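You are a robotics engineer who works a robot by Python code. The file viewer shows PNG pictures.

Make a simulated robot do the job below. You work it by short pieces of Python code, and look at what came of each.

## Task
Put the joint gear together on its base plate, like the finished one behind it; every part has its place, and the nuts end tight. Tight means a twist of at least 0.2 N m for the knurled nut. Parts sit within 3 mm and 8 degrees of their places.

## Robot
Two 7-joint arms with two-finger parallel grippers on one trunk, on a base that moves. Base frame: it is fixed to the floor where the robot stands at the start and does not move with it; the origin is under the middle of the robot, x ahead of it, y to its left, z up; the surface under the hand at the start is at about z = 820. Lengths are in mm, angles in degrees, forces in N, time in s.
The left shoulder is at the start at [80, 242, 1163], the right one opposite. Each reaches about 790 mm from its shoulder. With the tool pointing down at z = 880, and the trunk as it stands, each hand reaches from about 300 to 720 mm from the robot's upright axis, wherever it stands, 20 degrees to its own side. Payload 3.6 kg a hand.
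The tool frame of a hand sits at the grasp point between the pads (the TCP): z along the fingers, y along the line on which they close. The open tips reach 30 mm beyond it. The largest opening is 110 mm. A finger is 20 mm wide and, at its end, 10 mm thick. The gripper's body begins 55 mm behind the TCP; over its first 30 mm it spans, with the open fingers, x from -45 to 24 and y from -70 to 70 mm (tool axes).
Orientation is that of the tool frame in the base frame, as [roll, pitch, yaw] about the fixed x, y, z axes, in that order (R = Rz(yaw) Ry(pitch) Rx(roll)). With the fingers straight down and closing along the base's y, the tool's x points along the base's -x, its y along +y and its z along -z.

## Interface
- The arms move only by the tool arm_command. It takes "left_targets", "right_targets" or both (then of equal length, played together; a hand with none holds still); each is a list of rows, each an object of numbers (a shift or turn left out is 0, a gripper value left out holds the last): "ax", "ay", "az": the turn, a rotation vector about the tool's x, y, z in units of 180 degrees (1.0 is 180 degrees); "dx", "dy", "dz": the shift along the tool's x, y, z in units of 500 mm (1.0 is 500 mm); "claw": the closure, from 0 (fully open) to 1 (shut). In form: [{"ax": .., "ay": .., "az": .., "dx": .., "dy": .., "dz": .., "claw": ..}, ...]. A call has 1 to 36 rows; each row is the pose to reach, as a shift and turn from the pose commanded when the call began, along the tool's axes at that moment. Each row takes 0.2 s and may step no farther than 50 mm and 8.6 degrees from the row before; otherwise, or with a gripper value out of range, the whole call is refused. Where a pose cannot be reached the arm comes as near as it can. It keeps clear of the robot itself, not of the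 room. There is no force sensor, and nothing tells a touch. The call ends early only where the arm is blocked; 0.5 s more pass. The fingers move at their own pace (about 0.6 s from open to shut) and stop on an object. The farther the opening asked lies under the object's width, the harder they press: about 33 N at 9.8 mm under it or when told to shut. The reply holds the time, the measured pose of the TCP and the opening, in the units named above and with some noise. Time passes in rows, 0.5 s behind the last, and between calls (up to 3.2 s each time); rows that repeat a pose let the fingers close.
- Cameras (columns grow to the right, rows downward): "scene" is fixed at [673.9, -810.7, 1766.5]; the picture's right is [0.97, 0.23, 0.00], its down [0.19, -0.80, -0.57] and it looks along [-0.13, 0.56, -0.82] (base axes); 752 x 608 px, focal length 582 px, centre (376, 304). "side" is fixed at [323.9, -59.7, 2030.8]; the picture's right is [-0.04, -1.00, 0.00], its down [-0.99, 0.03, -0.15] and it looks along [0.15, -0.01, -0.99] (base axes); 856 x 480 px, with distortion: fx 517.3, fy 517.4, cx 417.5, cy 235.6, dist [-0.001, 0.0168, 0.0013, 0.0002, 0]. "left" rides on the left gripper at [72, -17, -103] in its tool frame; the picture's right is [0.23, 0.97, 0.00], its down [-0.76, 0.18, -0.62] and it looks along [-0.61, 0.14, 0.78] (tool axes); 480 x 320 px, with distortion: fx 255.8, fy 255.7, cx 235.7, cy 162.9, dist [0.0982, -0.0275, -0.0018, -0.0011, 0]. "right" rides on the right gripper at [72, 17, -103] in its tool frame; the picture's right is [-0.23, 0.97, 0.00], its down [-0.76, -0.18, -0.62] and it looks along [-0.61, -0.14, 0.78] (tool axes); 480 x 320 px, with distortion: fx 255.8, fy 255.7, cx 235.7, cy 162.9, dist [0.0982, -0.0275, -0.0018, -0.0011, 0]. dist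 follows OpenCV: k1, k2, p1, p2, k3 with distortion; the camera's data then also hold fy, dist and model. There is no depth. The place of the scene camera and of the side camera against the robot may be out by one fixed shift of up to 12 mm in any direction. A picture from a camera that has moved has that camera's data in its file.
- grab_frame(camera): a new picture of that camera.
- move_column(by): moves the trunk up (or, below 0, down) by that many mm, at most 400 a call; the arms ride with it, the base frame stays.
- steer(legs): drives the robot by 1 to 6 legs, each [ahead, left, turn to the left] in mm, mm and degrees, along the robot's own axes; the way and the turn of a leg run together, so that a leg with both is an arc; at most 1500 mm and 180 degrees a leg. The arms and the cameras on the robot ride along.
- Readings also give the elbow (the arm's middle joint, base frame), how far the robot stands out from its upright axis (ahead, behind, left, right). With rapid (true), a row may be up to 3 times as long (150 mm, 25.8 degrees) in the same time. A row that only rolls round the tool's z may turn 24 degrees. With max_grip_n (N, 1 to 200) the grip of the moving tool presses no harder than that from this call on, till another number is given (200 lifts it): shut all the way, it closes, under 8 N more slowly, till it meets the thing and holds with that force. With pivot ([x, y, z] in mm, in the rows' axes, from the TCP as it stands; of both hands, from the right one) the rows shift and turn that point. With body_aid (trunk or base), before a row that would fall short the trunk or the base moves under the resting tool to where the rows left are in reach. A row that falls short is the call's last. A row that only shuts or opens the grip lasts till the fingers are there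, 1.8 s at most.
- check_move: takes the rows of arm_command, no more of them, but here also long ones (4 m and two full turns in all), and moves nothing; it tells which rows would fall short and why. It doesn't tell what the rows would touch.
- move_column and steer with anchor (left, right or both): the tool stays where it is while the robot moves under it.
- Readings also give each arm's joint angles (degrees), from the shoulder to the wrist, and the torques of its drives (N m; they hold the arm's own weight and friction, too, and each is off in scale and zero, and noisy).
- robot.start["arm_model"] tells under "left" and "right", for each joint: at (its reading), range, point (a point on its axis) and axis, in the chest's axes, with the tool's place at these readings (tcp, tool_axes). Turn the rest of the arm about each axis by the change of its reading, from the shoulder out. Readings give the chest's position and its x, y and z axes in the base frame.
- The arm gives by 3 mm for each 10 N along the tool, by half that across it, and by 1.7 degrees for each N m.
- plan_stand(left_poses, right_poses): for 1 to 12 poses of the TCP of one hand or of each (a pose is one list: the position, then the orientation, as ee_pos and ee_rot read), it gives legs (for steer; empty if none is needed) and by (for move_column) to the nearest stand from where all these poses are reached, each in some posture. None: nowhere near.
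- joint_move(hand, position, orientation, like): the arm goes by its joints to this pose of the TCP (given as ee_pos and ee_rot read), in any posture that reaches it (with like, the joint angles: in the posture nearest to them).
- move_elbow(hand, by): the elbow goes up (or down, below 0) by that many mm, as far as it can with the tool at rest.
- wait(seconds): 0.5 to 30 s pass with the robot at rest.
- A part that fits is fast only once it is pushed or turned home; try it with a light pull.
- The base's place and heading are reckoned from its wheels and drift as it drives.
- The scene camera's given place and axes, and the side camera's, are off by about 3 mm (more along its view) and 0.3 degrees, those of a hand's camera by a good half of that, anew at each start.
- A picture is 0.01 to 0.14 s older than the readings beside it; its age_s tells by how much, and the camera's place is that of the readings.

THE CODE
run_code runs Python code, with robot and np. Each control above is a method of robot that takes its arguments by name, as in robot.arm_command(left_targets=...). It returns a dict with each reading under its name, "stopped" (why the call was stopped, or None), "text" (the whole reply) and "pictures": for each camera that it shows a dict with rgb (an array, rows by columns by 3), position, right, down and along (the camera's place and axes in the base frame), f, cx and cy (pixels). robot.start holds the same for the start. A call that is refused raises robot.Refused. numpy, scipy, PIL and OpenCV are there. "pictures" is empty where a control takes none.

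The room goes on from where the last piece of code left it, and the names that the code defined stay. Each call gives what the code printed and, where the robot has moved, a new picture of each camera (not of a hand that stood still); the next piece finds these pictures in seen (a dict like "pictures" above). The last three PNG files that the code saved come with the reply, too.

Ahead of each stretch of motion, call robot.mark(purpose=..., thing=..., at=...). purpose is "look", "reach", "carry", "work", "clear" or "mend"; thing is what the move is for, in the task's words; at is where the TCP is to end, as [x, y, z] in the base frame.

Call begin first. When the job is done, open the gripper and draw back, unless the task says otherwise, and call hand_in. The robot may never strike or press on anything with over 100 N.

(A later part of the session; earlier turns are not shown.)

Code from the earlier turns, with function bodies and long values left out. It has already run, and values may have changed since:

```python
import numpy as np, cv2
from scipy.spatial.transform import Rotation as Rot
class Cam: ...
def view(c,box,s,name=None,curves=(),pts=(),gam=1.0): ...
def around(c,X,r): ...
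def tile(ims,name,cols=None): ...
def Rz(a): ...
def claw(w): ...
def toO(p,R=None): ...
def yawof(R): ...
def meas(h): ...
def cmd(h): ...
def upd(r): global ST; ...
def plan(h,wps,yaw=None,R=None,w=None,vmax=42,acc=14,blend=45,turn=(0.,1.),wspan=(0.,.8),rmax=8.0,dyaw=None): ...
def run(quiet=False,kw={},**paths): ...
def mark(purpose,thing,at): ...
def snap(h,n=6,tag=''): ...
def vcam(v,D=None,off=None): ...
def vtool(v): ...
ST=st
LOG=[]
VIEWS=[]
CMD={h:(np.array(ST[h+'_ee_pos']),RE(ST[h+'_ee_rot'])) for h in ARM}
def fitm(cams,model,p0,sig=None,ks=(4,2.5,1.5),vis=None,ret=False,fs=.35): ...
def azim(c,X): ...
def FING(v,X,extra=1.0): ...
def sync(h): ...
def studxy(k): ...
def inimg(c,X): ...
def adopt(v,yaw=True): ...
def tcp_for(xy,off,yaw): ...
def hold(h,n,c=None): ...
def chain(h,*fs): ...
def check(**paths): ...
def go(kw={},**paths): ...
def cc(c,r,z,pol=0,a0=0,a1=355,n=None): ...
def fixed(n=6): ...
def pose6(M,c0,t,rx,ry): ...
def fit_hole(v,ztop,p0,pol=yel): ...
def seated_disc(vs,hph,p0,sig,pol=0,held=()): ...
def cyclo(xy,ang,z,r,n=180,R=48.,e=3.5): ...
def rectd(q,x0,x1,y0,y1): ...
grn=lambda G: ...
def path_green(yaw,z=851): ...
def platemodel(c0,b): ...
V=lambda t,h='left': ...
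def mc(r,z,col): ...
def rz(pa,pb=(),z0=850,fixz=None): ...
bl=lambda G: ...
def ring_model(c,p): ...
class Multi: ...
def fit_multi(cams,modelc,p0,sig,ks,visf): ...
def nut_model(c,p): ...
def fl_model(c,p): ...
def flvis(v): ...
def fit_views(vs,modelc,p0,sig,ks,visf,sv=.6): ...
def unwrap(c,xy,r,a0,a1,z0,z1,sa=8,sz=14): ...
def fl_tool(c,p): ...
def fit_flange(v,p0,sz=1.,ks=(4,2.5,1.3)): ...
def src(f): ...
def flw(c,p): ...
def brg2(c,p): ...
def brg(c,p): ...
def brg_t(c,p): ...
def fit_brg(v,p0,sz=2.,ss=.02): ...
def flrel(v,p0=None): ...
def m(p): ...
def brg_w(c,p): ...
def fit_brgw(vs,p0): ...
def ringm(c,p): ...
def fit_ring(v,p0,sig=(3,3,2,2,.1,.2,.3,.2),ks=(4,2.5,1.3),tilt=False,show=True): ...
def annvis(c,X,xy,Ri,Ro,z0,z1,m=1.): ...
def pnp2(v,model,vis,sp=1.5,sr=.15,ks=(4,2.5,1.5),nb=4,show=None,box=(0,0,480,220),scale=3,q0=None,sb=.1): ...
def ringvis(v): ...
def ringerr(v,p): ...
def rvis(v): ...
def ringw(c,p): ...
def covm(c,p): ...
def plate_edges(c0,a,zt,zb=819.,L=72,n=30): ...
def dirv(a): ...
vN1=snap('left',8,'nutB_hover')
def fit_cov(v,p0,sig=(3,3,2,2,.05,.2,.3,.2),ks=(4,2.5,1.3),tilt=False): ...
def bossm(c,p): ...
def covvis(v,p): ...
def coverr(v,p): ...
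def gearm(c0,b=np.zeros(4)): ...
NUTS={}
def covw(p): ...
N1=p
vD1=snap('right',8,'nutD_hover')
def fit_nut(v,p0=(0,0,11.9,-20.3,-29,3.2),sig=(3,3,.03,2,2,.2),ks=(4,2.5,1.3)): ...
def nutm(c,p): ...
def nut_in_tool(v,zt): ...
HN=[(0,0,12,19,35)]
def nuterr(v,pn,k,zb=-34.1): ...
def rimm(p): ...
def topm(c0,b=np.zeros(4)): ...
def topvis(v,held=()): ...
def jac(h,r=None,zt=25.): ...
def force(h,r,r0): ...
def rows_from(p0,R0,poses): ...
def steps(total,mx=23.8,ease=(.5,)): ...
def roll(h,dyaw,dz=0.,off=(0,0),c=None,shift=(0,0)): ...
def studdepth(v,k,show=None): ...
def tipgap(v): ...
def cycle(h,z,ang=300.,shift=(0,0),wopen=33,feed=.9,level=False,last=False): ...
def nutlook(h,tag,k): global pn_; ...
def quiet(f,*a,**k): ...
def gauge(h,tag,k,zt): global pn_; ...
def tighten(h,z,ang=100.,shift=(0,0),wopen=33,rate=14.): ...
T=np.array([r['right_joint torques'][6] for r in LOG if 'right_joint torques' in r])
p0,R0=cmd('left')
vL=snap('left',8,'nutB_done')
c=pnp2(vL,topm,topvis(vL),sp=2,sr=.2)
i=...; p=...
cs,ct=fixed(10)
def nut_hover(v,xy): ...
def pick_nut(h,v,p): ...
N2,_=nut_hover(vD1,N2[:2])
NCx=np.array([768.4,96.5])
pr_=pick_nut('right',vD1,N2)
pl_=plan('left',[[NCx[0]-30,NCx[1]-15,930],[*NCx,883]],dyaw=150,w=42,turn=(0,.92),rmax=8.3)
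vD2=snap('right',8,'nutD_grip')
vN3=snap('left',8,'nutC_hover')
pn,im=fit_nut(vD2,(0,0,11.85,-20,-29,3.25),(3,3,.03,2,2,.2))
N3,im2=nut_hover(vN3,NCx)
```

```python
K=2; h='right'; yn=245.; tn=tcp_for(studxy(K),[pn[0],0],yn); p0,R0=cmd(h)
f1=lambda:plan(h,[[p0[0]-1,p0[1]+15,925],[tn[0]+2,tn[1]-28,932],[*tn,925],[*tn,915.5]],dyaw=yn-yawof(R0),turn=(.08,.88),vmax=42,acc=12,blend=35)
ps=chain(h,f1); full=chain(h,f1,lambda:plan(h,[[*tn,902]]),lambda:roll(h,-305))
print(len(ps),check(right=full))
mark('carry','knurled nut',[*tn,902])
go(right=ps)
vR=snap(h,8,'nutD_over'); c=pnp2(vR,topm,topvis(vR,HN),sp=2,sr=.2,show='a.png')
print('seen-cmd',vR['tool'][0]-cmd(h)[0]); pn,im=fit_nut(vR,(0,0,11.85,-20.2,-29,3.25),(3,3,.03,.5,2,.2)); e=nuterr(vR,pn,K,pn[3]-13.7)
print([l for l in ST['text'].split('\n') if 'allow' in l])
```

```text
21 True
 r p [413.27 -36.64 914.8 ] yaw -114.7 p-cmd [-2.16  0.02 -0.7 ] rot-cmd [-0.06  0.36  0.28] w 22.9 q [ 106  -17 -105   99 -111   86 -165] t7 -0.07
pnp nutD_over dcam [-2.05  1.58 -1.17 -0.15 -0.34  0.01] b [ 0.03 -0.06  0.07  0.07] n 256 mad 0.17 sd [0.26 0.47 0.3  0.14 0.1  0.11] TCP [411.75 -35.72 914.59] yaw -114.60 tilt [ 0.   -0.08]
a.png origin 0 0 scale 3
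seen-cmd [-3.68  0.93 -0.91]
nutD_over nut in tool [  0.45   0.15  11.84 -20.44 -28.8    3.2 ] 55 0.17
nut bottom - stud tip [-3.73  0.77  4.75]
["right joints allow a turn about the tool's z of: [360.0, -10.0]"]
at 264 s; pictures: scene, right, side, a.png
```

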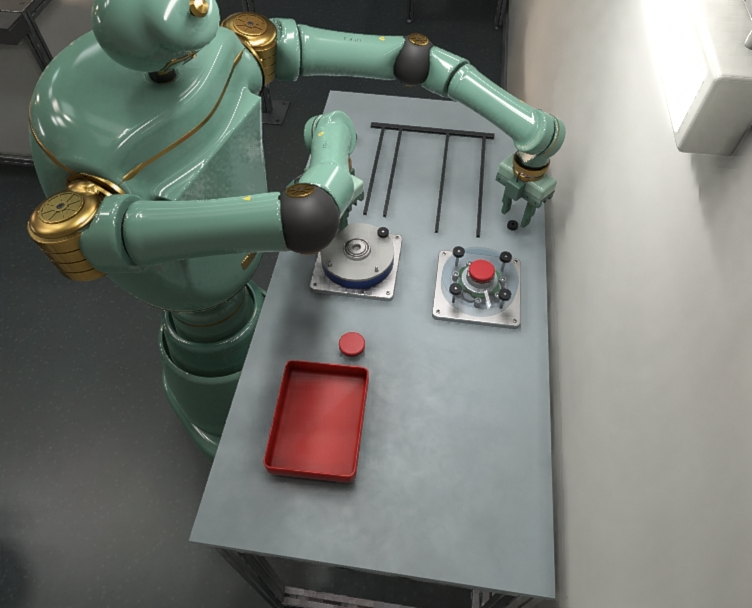

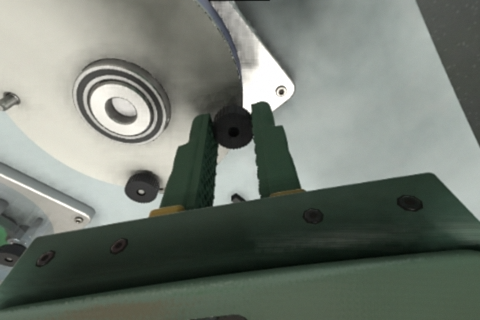

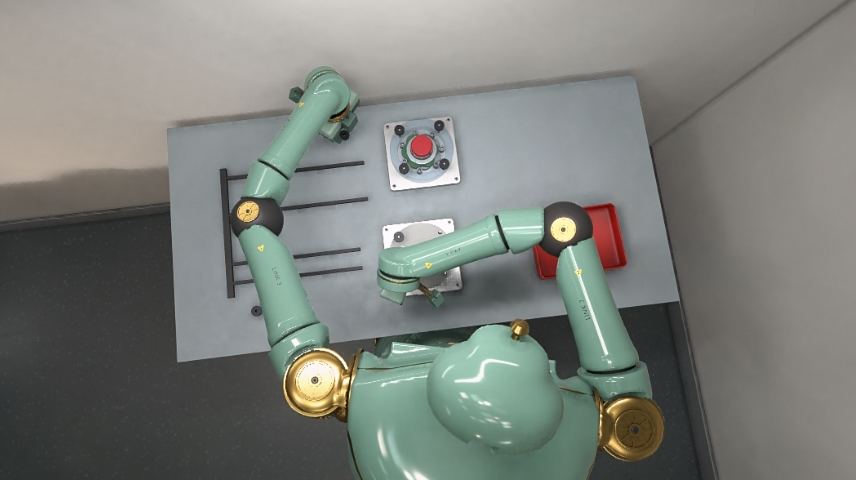

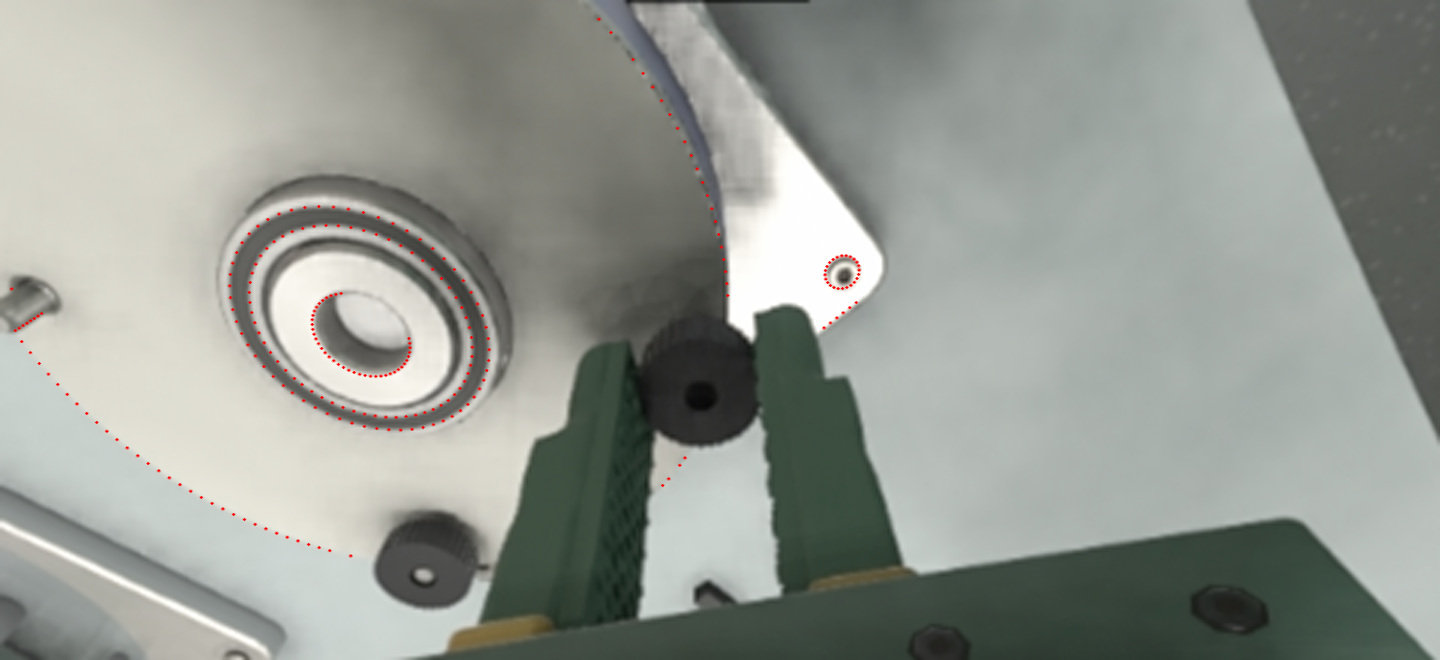

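```python
adopt(vR); p0,R0=cmd(h); t=p0[:2]-e*.88
go(right=plan(h,[[*t,912.]],vmax=3,acc=2))
vR=snap(h,8,'nutD_over2'); c=pnp2(vR,topm,topvis(vR,HN),sp=2,sr=.2); print('seen-cmd',vR['tool'][0]-cmd(h)[0]); e=nuterr(vR,pn,K,pn[3]-13.7); base_r=ST['right_joint torques']; print(base_r)
```

```text
adopt: seen-cmd [-3.68  0.93 -0.91] dyaw 0.40
 r p [416.67 -36.82 913.4 ] yaw -114.8 p-cmd [ 1.64 -0.42  1.4 ] rot-cmd [-0.1   0.27 -0.23] w 22.9 q [ 106  -17 -105   98 -111   86 -165] t7 -0.14
pnp nutD_over2 dcam [-2.14  2.4  -0.96 -0.15 -0.31 -0.08] b [ 0.03 -0.04  0.08  0.04] n 258 mad 0.17 sd [0.26 0.45 0.28 0.13 0.1  0.1 ] TCP [415.1  -37.59 912.14] yaw -114.74 tilt [ 0.05 -0.18]
seen-cmd [ 0.06 -1.19  0.14]
nut bottom - stud tip [-0.36 -1.16  2.3 ]
[12.06, 0.25, 6.59, -0.58, 0.03, -0.03, -0.14]
at 265 s; pictures: scene, right, side
```

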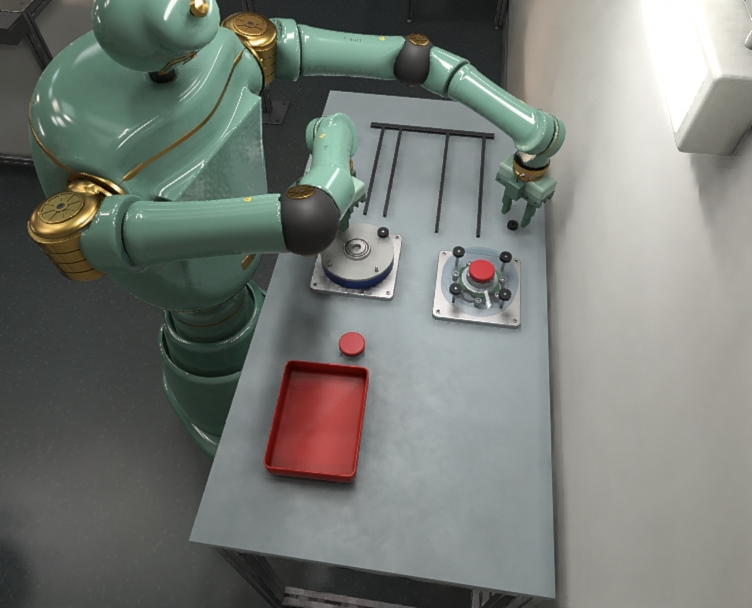

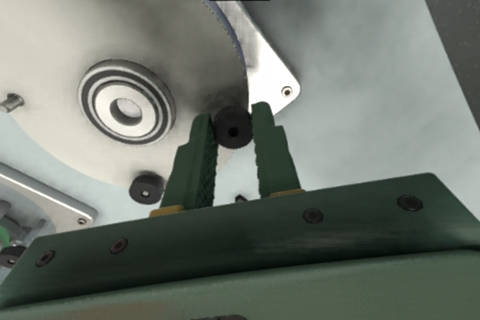

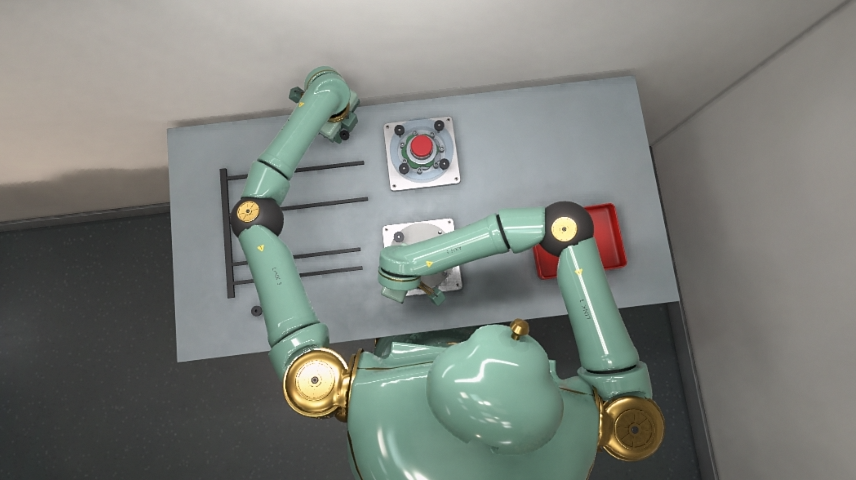

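```python
adopt(vR); p0,R0=cmd(h); t=p0[:2]-e*.7
go(right=[(np.array([*t,z]),R0,None) for z in (911.6,910.5,909,907.3,905.5)])
vR=snap(h,8,'nutD_on'); c=pnp2(vR,topm,topvis(vR,HN),sp=2,sr=.2); print('seen-cmd',vR['tool'][0]-cmd(h)[0]); pn2,im=fit_nut(vR,(0,0,11.85,-20.4,-29,3.25),(3,3,.03,1,2,.2)); e=nuterr(vR,pn,K,pn[3]-13.7); print(force(h,ST,base_r))
```

```text
adopt: seen-cmd [ 0.06 -1.19  0.14] dyaw -0.15
 r p [415.87 -37.12 907.8 ] yaw -114.8 p-cmd [ 0.52 -0.35  2.3 ] rot-cmd [ 0.03  0.31 -0.08] w 22.9 q [ 105  -17 -106   98 -111   85 -165] t7 -0.17
pnp nutD_on dcam [-1.58  0.84 -0.4  -0.15 -0.4   0.  ] b [ 0.04 -0.02  0.06  0.03] n 255 mad 0.17 sd [0.24 0.45 0.29 0.13 0.1  0.11] TCP [415.17 -36.53 906.84] yaw -114.64 tilt [ 0.  -0.1]
seen-cmd [-0.18  0.25  1.34]
nutD_on nut in tool [  0.13   0.26  11.85 -20.89 -29.28   3.17] 40 0.11
nut bottom - stud tip [-0.32 -0.05 -3.  ]
[-0.22  0.58  3.03 -0.03]
at 267 s; pictures: scene, right, side
```

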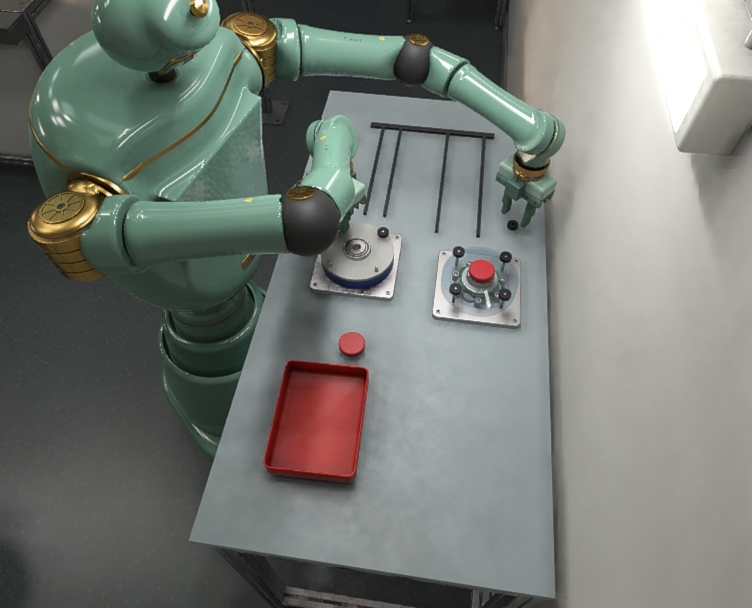

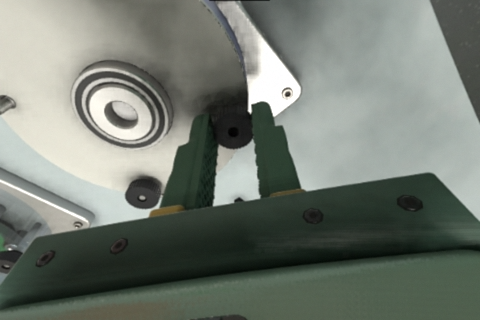

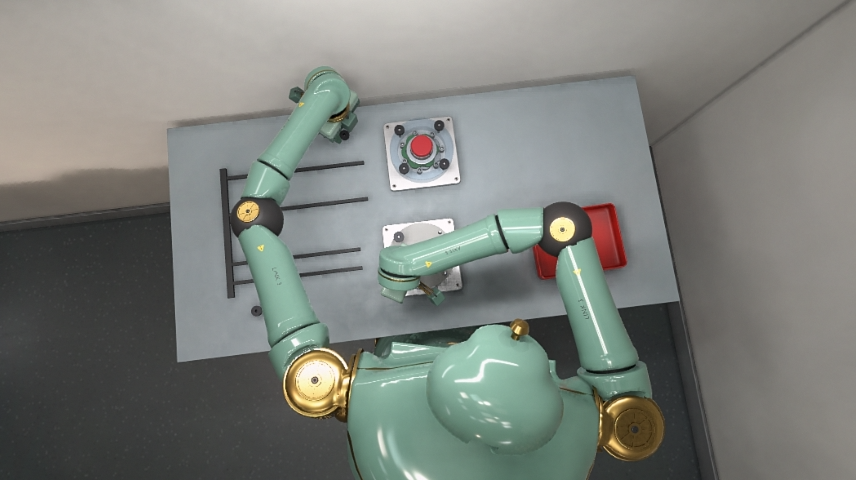

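```python
p0,R0=cmd(h); mark('work','knurled nut',[*studxy(K),896.5])
ps=chain(h,lambda:[(np.array([*p0[:2],z]),R0,None) for z in (903.6,901.6,899.8,898.6)],lambda:roll(h,-305,-.6,(.3,0)))
go(right=ps)
vR=gauge(h,'nutD_t1',K,880.2)
tile([view(vR['cam'],(203,100,263,160),8,None,[],gam=.5)],'b.png')
```

```text
r p [414.37 -35.93 899.8 ] yaw -59.6 p-cmd [-0.7   0.86  1.8 ] rot-cmd [0.33 0.43 0.12] w 22.8 q [  82  -14  -92   98 -144  116  124] t7 -0.05
nutD_t1 tip depth 4.0 nut in tool [  0.91  -0.04 -19.75] top 879.8 TCP [414.72 -35.86 899.57] seen-cmd [-0.36  0.93  1.57] torques [11.93, -1.49, 5.24, 0.74, -0.76, -0.06, -0.05] w 22.8
at 271 s; pictures: scene, right, side, b.png
```

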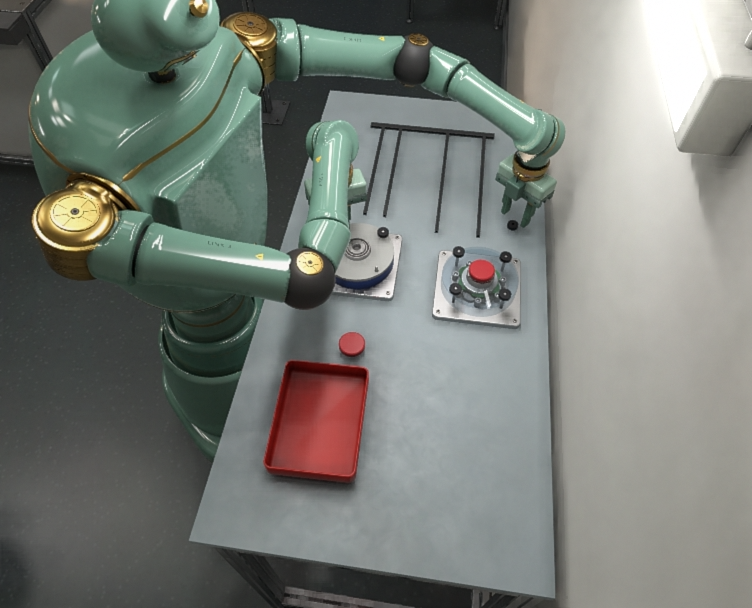

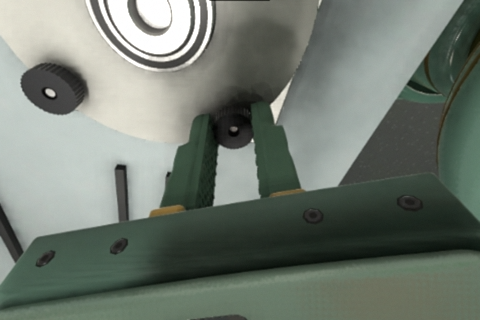

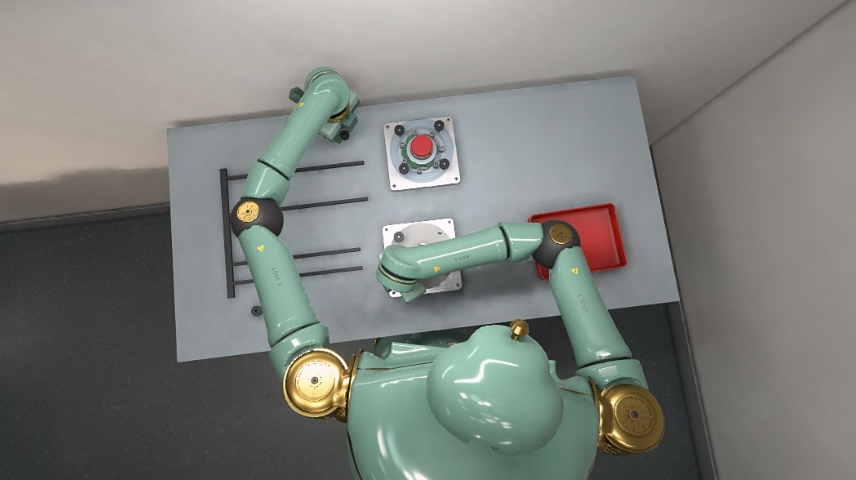

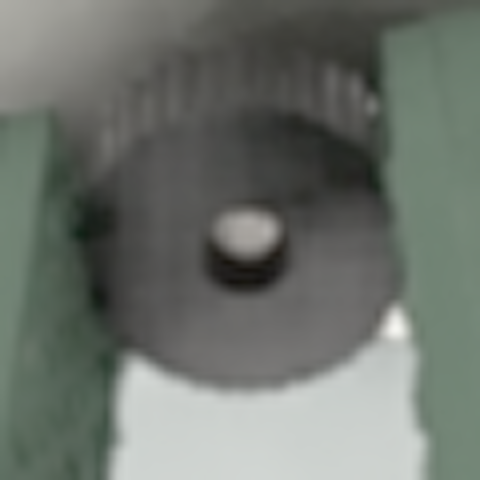

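```python
def rundown(h,name,k,v,n0=2,nmax=5,z=897.2,ang=300.,first=None):
    d=v['depth']; pl=v['nut']; idle={'left':.04,'right':-.08}[h]; sg={'left':-1,'right':1}[h]; vs=[v]
    for n in range(n0,n0+nmax):
        sh=(Rz(yawof(cmd(h)[1]))@[pl[0]*.5,0,0])[:2]; lev=False
        if n==n0 and first is not None: sh=sh+first; lev=True
        run(quiet=True,**{h:cycle(h,z,ang=ang,shift=sh,feed=.83,level=lev)})
        v=gauge(h,'%s_t%d'%(name,n),k,875.5+d-.8); d=v['depth']; pl=v['nut']; vs.append(v)
        tw=sg*(ST[h+'_joint torques'][6]-idle); print('   twist %.2f'%tw,'q7',ST[h+'_joint angles'][6])
        if tw>.15 or d<1.5: break
    tile([view(u['cam'],(205,100,265,160),4.5,None,[],gam=.5) for u in vs],'b.png'); return v
p0,R0=cmd(h); fs=(vR['tool'][0]-p0)[:2]*.7; CMD[h]=toO(p0,Rot.from_rotvec(np.radians([.15,.25,0])).as_matrix()@R0)
vR=rundown(h,'nutD',K,vR,first=fs,nmax=4)
```

```text
nutD_t2 tip depth 3.1 nut in tool [  0.12   0.02 -18.35] top 878.3 TCP [414.72 -36.13 896.69] seen-cmd [-0.33  0.4   0.32] torques [11.69, -1.48, 5.6, 0.66, -0.46, 0.05, -0.07] w 22.2
   twist 0.01 q7 126.1
nutD_t3 tip depth 2.3 nut in tool [ -0.09   0.09 -18.96] top 877.4 TCP [414.69 -36.18 896.32] seen-cmd [-0.39  0.4  -0.05] torques [12.63, -2.06, 6.87, 0.31, -0.57, -0.19, -0.1] w 22.0
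   twist -0.02 q7 127.0
nutD_t4 tip depth 1.5 nut in tool [ -0.23   0.1  -19.88] top 876.5 TCP [414.8  -36.28 896.41] seen-cmd [-0.27  0.26  0.04] torques [13.82, -2.66, 7.53, -0.15, -1.07, -0.34, -0.06] w 22.0
   twist 0.02 q7 126.9
at 292 s; pictures: scene, right, side, b.png
```

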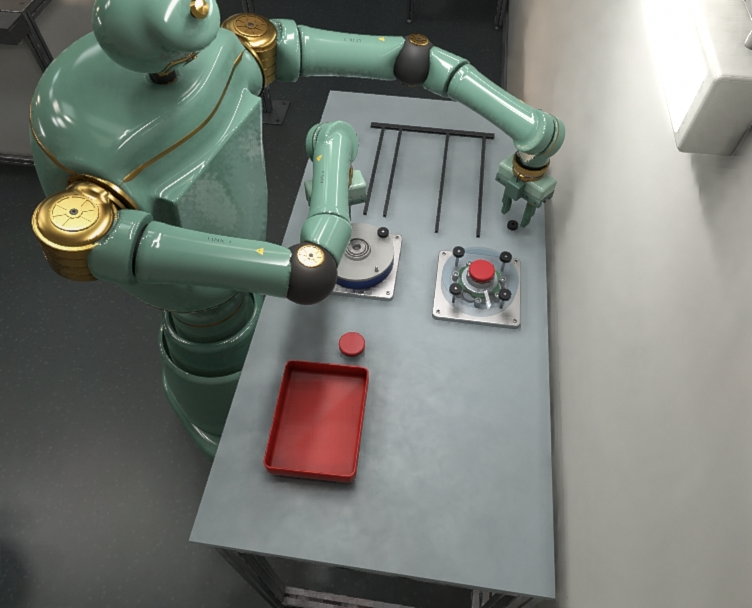

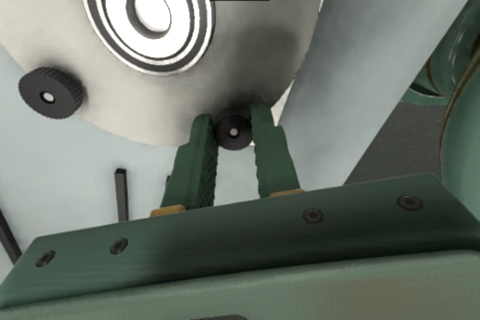

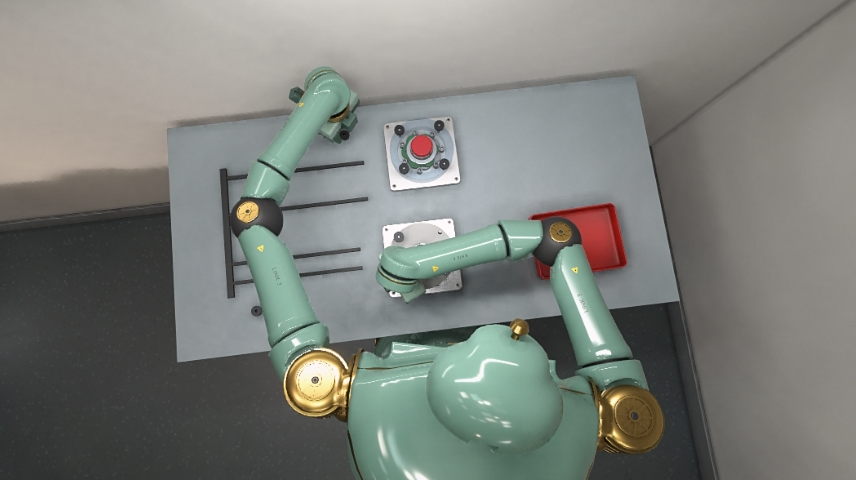

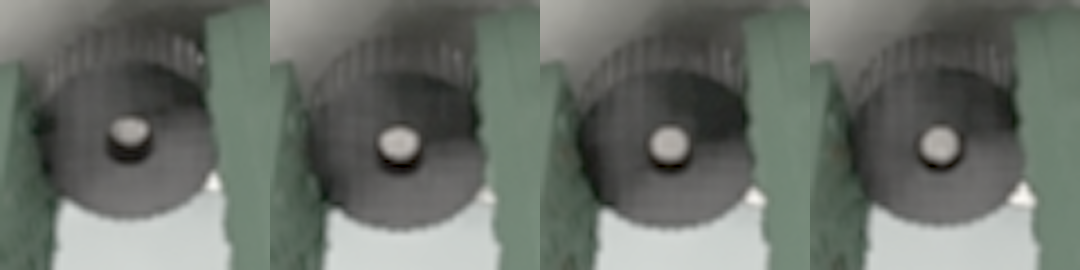

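```python
def side(h,r=None):
    r=r or ST; Jv,Jw=jac(h,r); t=np.array(r[h+'_joint torques'])-({'left':[0,0,0,0,-.07,0,.05],'right':[0,0,0,0,0,0,-.09]}[h])
    J=np.vstack([Jv[:2],Jw[2:3]])[:,4:]; return np.linalg.solve(J.T,-t[4:])
for r in LOG[-4:]: print(side('right',r))
f=np.mean([side('right',r)[:2] for r in LOG[-3:]],0); print(f)
run(quiet=True,right=cycle(h,896.8,ang=300,shift=f*.15,feed=.7))
vR=gauge(h,'nutD_t5',K,876.3); print('twist',ST['right_joint torques'][6]+.08,side(h))
```

```text
[-3.93  1.46  0.04]
[-2.5   1.36  0.02]
[-2.75  0.1  -0.01]
[-5.14  0.14  0.03]
[-3.46  0.53]
nutD_t5 tip depth 0.9 nut in tool [ -1.21   0.07 -20.81] top 875.9 TCP [415.25 -37.11 896.7 ] seen-cmd [ 0.71 -0.65  0.6 ] torques [11.59, -4.71, 6.19, 1.38, 0.2, -0.23, -0.12] w 22.6
twist -0.039999999999999994 [ 1.39 -1.81 -0.03]
at 300 s; pictures: scene, side
```

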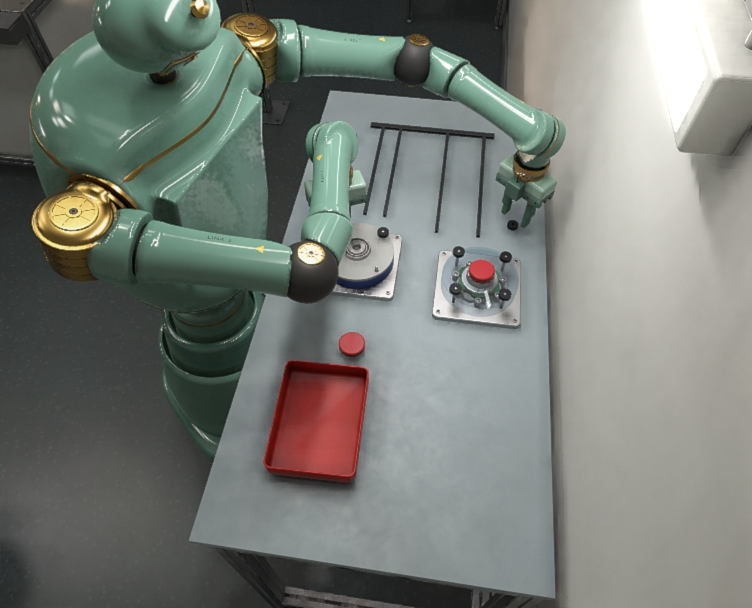

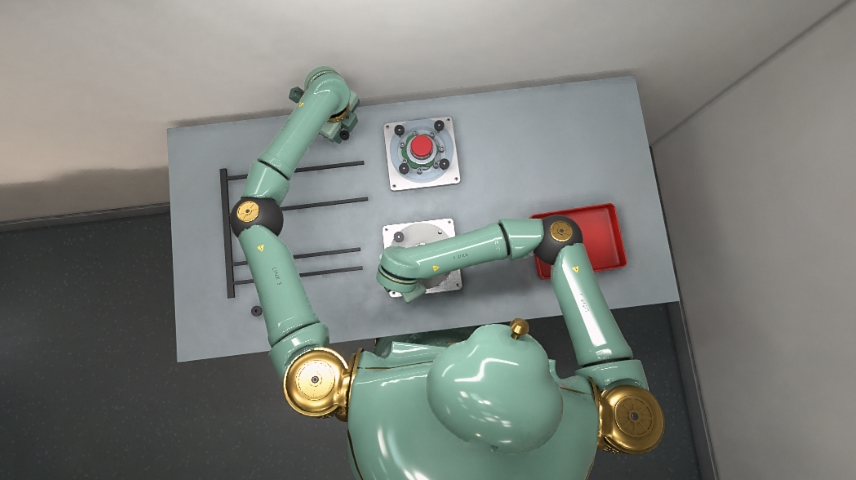

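```python
run(right=tighten(h,896.2,ang=110,shift=(.2,0)),quiet=True)
vR=gauge(h,'nutD_t6',K,876.); print('twist',ST['right_joint torques'][6]+.08,side(h),[l['right_ee_rot'][2] for l in LOG[-6:]],[l['right_joint angles'][6] for l in LOG[-6:]])
tile([view(u['cam'],(205,100,265,160),7,None,[],gam=.5) for u in VIEWS[-3:]],'b.png')
```

```text
nutD_t6 tip depth 0.9 nut in tool [ -0.37   0.13 -20.4 ] top 875.7 TCP [414.85 -36.2  896.05] seen-cmd [ 0.11  0.27 -0.15] torques [11.78, -2.91, 6.58, 0.97, -0.29, -0.17, -0.02] w 22.6
twist 0.06 [-1.22 -0.7   0.07] [-59.9, -60.1, -60.1, -60.2, -60.1, -59.9] [123.8, 126.1, 127.0, 126.9, 128.0, 128.1]
at 305 s; pictures: scene, side, b.png
```

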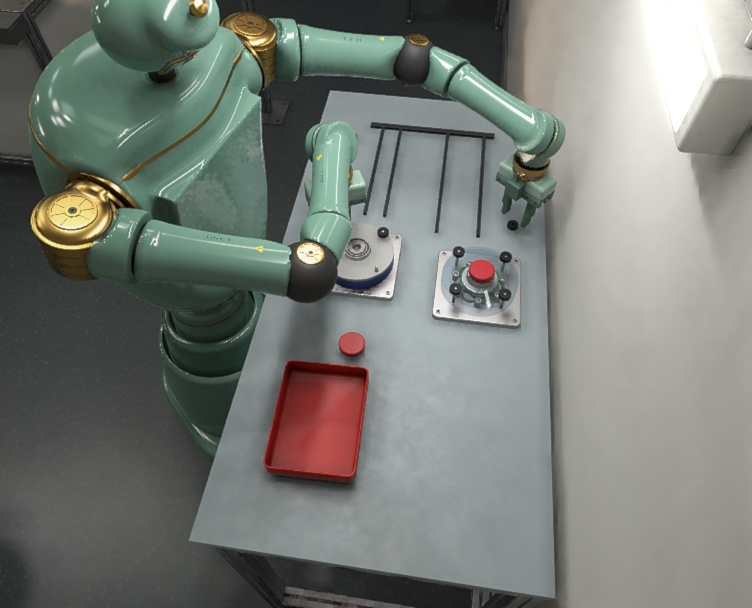

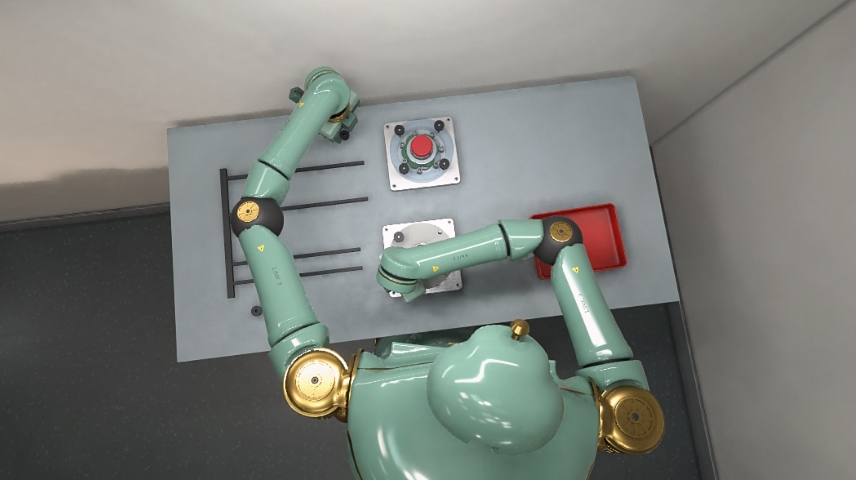

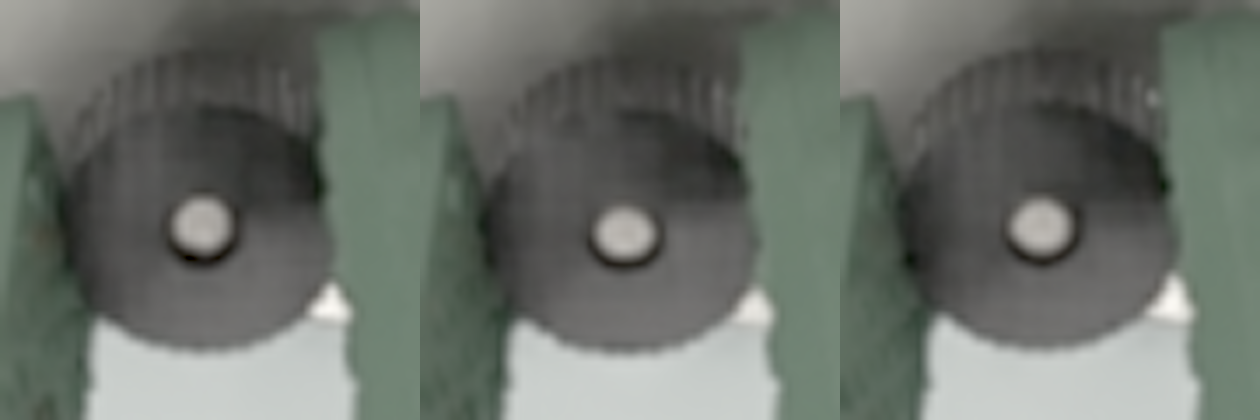

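```python
p0,R0=cmd(h)
run(right=[(p0,Rz(-5)@R0,None),(p0,Rz(-10)@R0,None)],quiet=True)
print('twist %.2f'%(ST['right_joint torques'][6]+.09),'w',ST['right_gripper_width'],ST['right_ee_rot'],side(h))
```

```text
twist 0.30 w 22.2 [179.8, 0.1, -69.3] [-2.3   0.17  0.3 ]
at 305 s; pictures: scene, right, side
```

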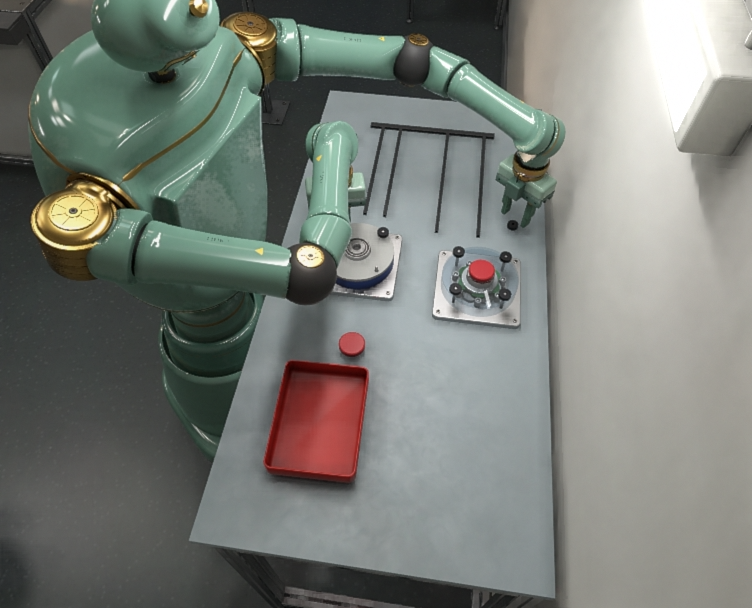

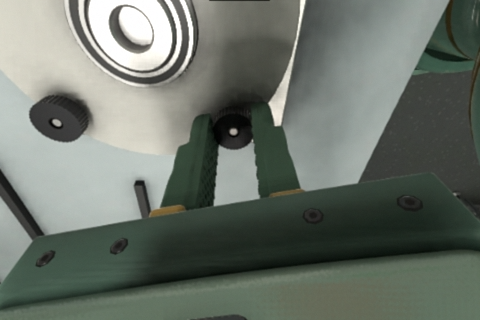

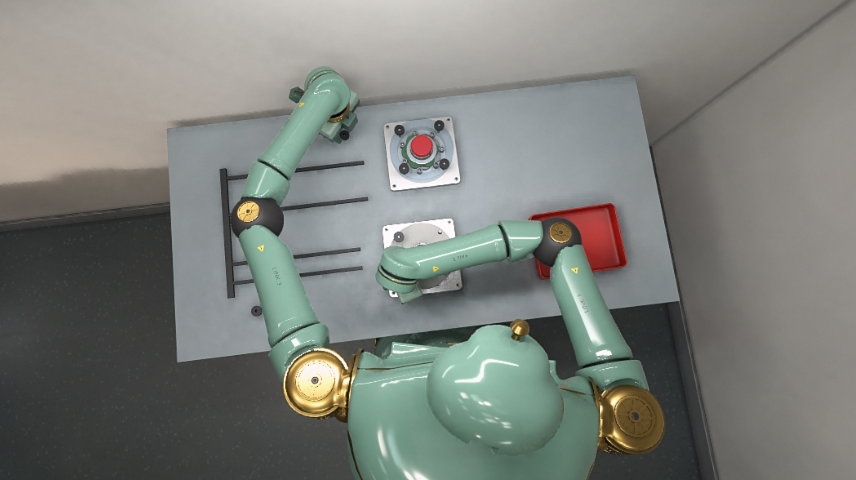

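```python
NUTS[2]=876.5; p0,R0=cmd(h)
mark('clear','knurled nut',[p0[0],p0[1],925])
go(right=chain(h,lambda:hold(h,1,claw(36)),lambda:plan(h,[[p0[0],p0[1],925]],vmax=18,acc=9)))
vR=snap(h,8,'nutD_done'); c=pnp2(vR,topm,topvis(vR),sp=2,sr=.2)
for k in (1,2):
    p,i=fitm([c],lambda p:nutm(c,p),[*studxy(k),11.8,876.6,867.6,3.25],[.3,.3,.1,2,2,.2],(3,2,1.3),vis=lambda c,X,j:inimg(c,X)&FING(vR,X,1.5),ret=True); print('nut on stud',k,p,p[:2]-studxy(k),i['mad'])
def capm(c,p):
    x,y,R,zt,zb=p; az=azim(c,[x,y]); xy=(x,y)
    return [cc(xy,R,zb,0,az-70,az+70,30),cc(xy,R,zt-1,0,az+100,az+260,34)]
vs=[V('cov_done','right'),V('cov_in','right'),V('L_after_drive'),V('brg_over2')]; cams=[v['cam'] for v in vs]+list(fixed(10)); own=np.repeat(np.arange(len(cams)),2)
CP,i=fitm(cams,lambda p:sum([capm(c,p) for c in cams],[]),[505.6,-278.5,23,834,826],[3,3,2,3,3],(4,2.5,1.3),vis=lambda c,X,j:(cams[own[j]] is c)*(inimg(c,X) if c.rgb.shape[0]==320 else np.ones(len(X),bool)),ret=True); print('cap',CP,i['n'],i['mad'])
tile([view(c,around(c,[*CP[:2],828],r),s,None,[m_[0] for m_ in capm(c,CP)],gam=.7) for c,r,s in zip(cams,(45,45,45,45,22,22),(5,5,5,5,10,10))],'a.png',3)
```

```text
r p [416.37 -36.32 926.3 ] yaw -69.6 p-cmd [1.63 0.14 1.3 ] rot-cmd [-0.01  0.32  0.12] w 36.2 q [  88  -14  -91   98 -138  114  136] t7 -0.11
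pnp nutD_done dcam [-3.97  1.12 -1.43  0.07 -0.4   0.13] b [0.12 0.02 0.1  0.  ] n 211 mad 0.22 sd [0.34 0.37 0.23 0.12 0.11 0.11] TCP [415.06 -35.45 924.88] yaw -69.50 tilt [0.21 0.09]
nut on stud 1 [507.68 -28.36  11.73 876.6  867.46   3.39] [-0.62  0.69] 0.11166969612890414
nut on stud 2 [414.85 -36.88  11.73 877.03 868.27   3.56] [-0.45  0.07] 0.1285080562711046
cap [ 503.73 -276.28   24.17  836.01  835.41] 266 0.3565951406455875
at 307 s; pictures: scene, right, side, a.png
```

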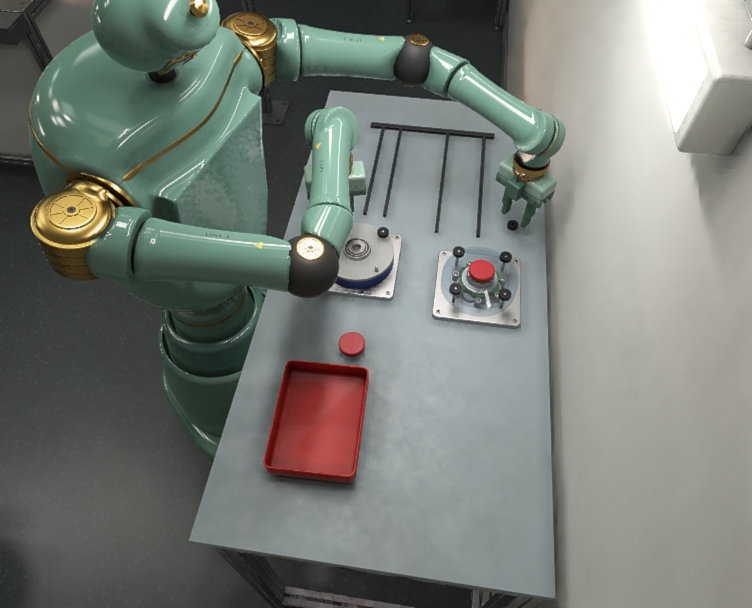

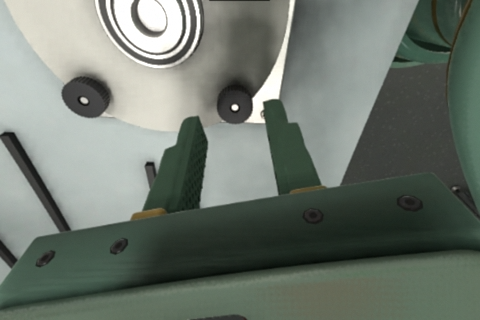

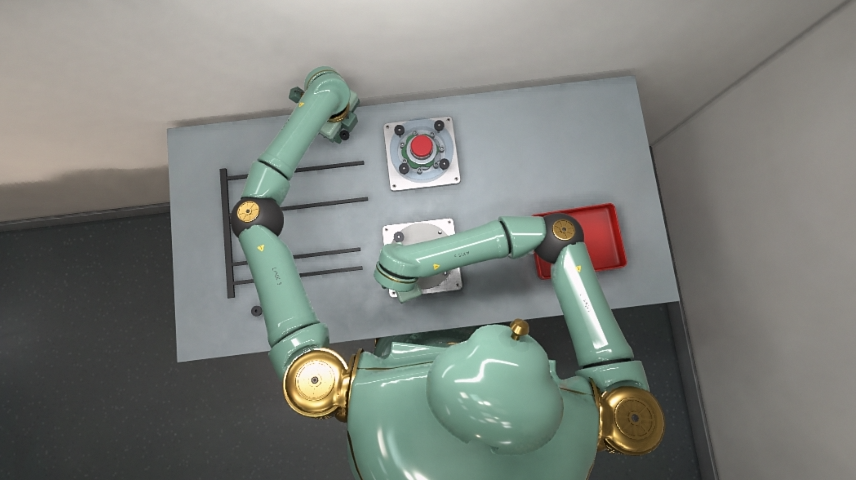

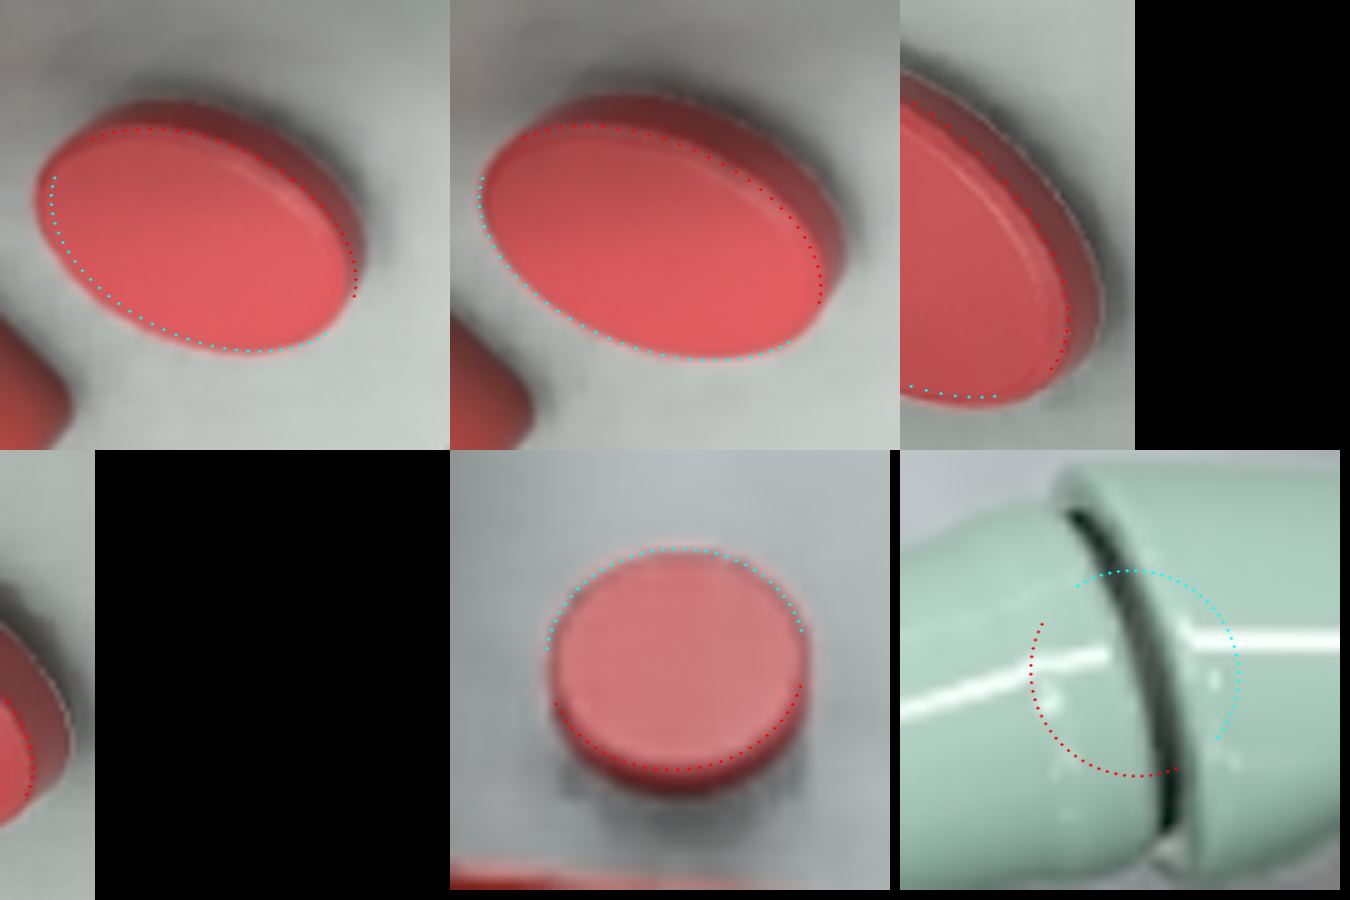

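```python
adopt(vR); CX=np.array([504.8,-277.5])
mark('reach','red cap',[*CX,858])
pr_=plan('right',[[CX[0]-10,CX[1]+26,925],[*CX,888]],yaw=-60,w=64,turn=(0,.85),vmax=36)
pl_=pick_nut('left',vN3,N3)
go(left=pl_,right=pr_)
vK1=snap('right',8,'cap_hover'); vN4=snap('left',8,'nutC_grip')
pnC,im=fit_nut(vN4,(0,0,11.85,-20,-29,3.25),(3,3,.03,2,2,.2))
c=vcam(vK1)
def redness(c):
    o=Cam.__new__(Cam); o.__dict__.update(c.__dict__); f=c.f32; g=np.clip((f[...,0]-.5*(f[...,1]+f[...,2]))/(f.sum(-1)+30)*600,0,90); o.f32=np.stack([g]*3,-1).astype(np.float32); return o
def capm(c,p):
    x,y,R,zt,zb=p; az=azim(c,[x,y]); xy=(x,y)
    return [cc(xy,R,zb,-1,az-65,az+65,30),cc(xy,R,zt-1,-1,az+100,az+260,34)]
cr=redness(c)
p,i=fitm([cr],lambda p:capm(c,p),[*CX,24,835,827],[4,4,1,1,3],(7,4,2,1.3),vis=lambda c_,X,j:inimg(c,X)&FING(vK1,X,1.5),ret=True); print('cap',p,i['n'],i['mad'],vtool(vK1)[0]); K1=p
tile([view(c,around(c,[*p[:2],830],58),7,None,[m_[0] for m_ in capm(c,p)],gam=.8),im],'a.png')
```

```text
adopt: seen-cmd [ 0.32  1.02 -0.12] dyaw 0.24
 l p [771.44  95.5  852.2 ] yaw 56.1 p-cmd [ 1.22  0.06 -0.18] rot-cmd [ 0.06  0.44 -0.21] w 22.9 q [ 84  35 -84  56 111 -97 -65] t7 0.07
 r p [ 506.05 -278.99  889.4 ] yaw -60.4 p-cmd [ 1.25 -1.49  1.4 ] rot-cmd [-0.16 -0.32 -0.42] w 63.2 q [  90   30  -95  115 -134  102  106] t7 -0.09
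nutC_grip nut in tool [ -1.31   0.02  11.85 -20.25 -28.93   3.28] 54 0.1
cap [ 506.51 -278.8    24.97  835.25  825.76] 61 0.14848780238287015 [ 506.85 -279.29  888.21]
at 310 s; pictures: scene, right, left, side, a.png
```

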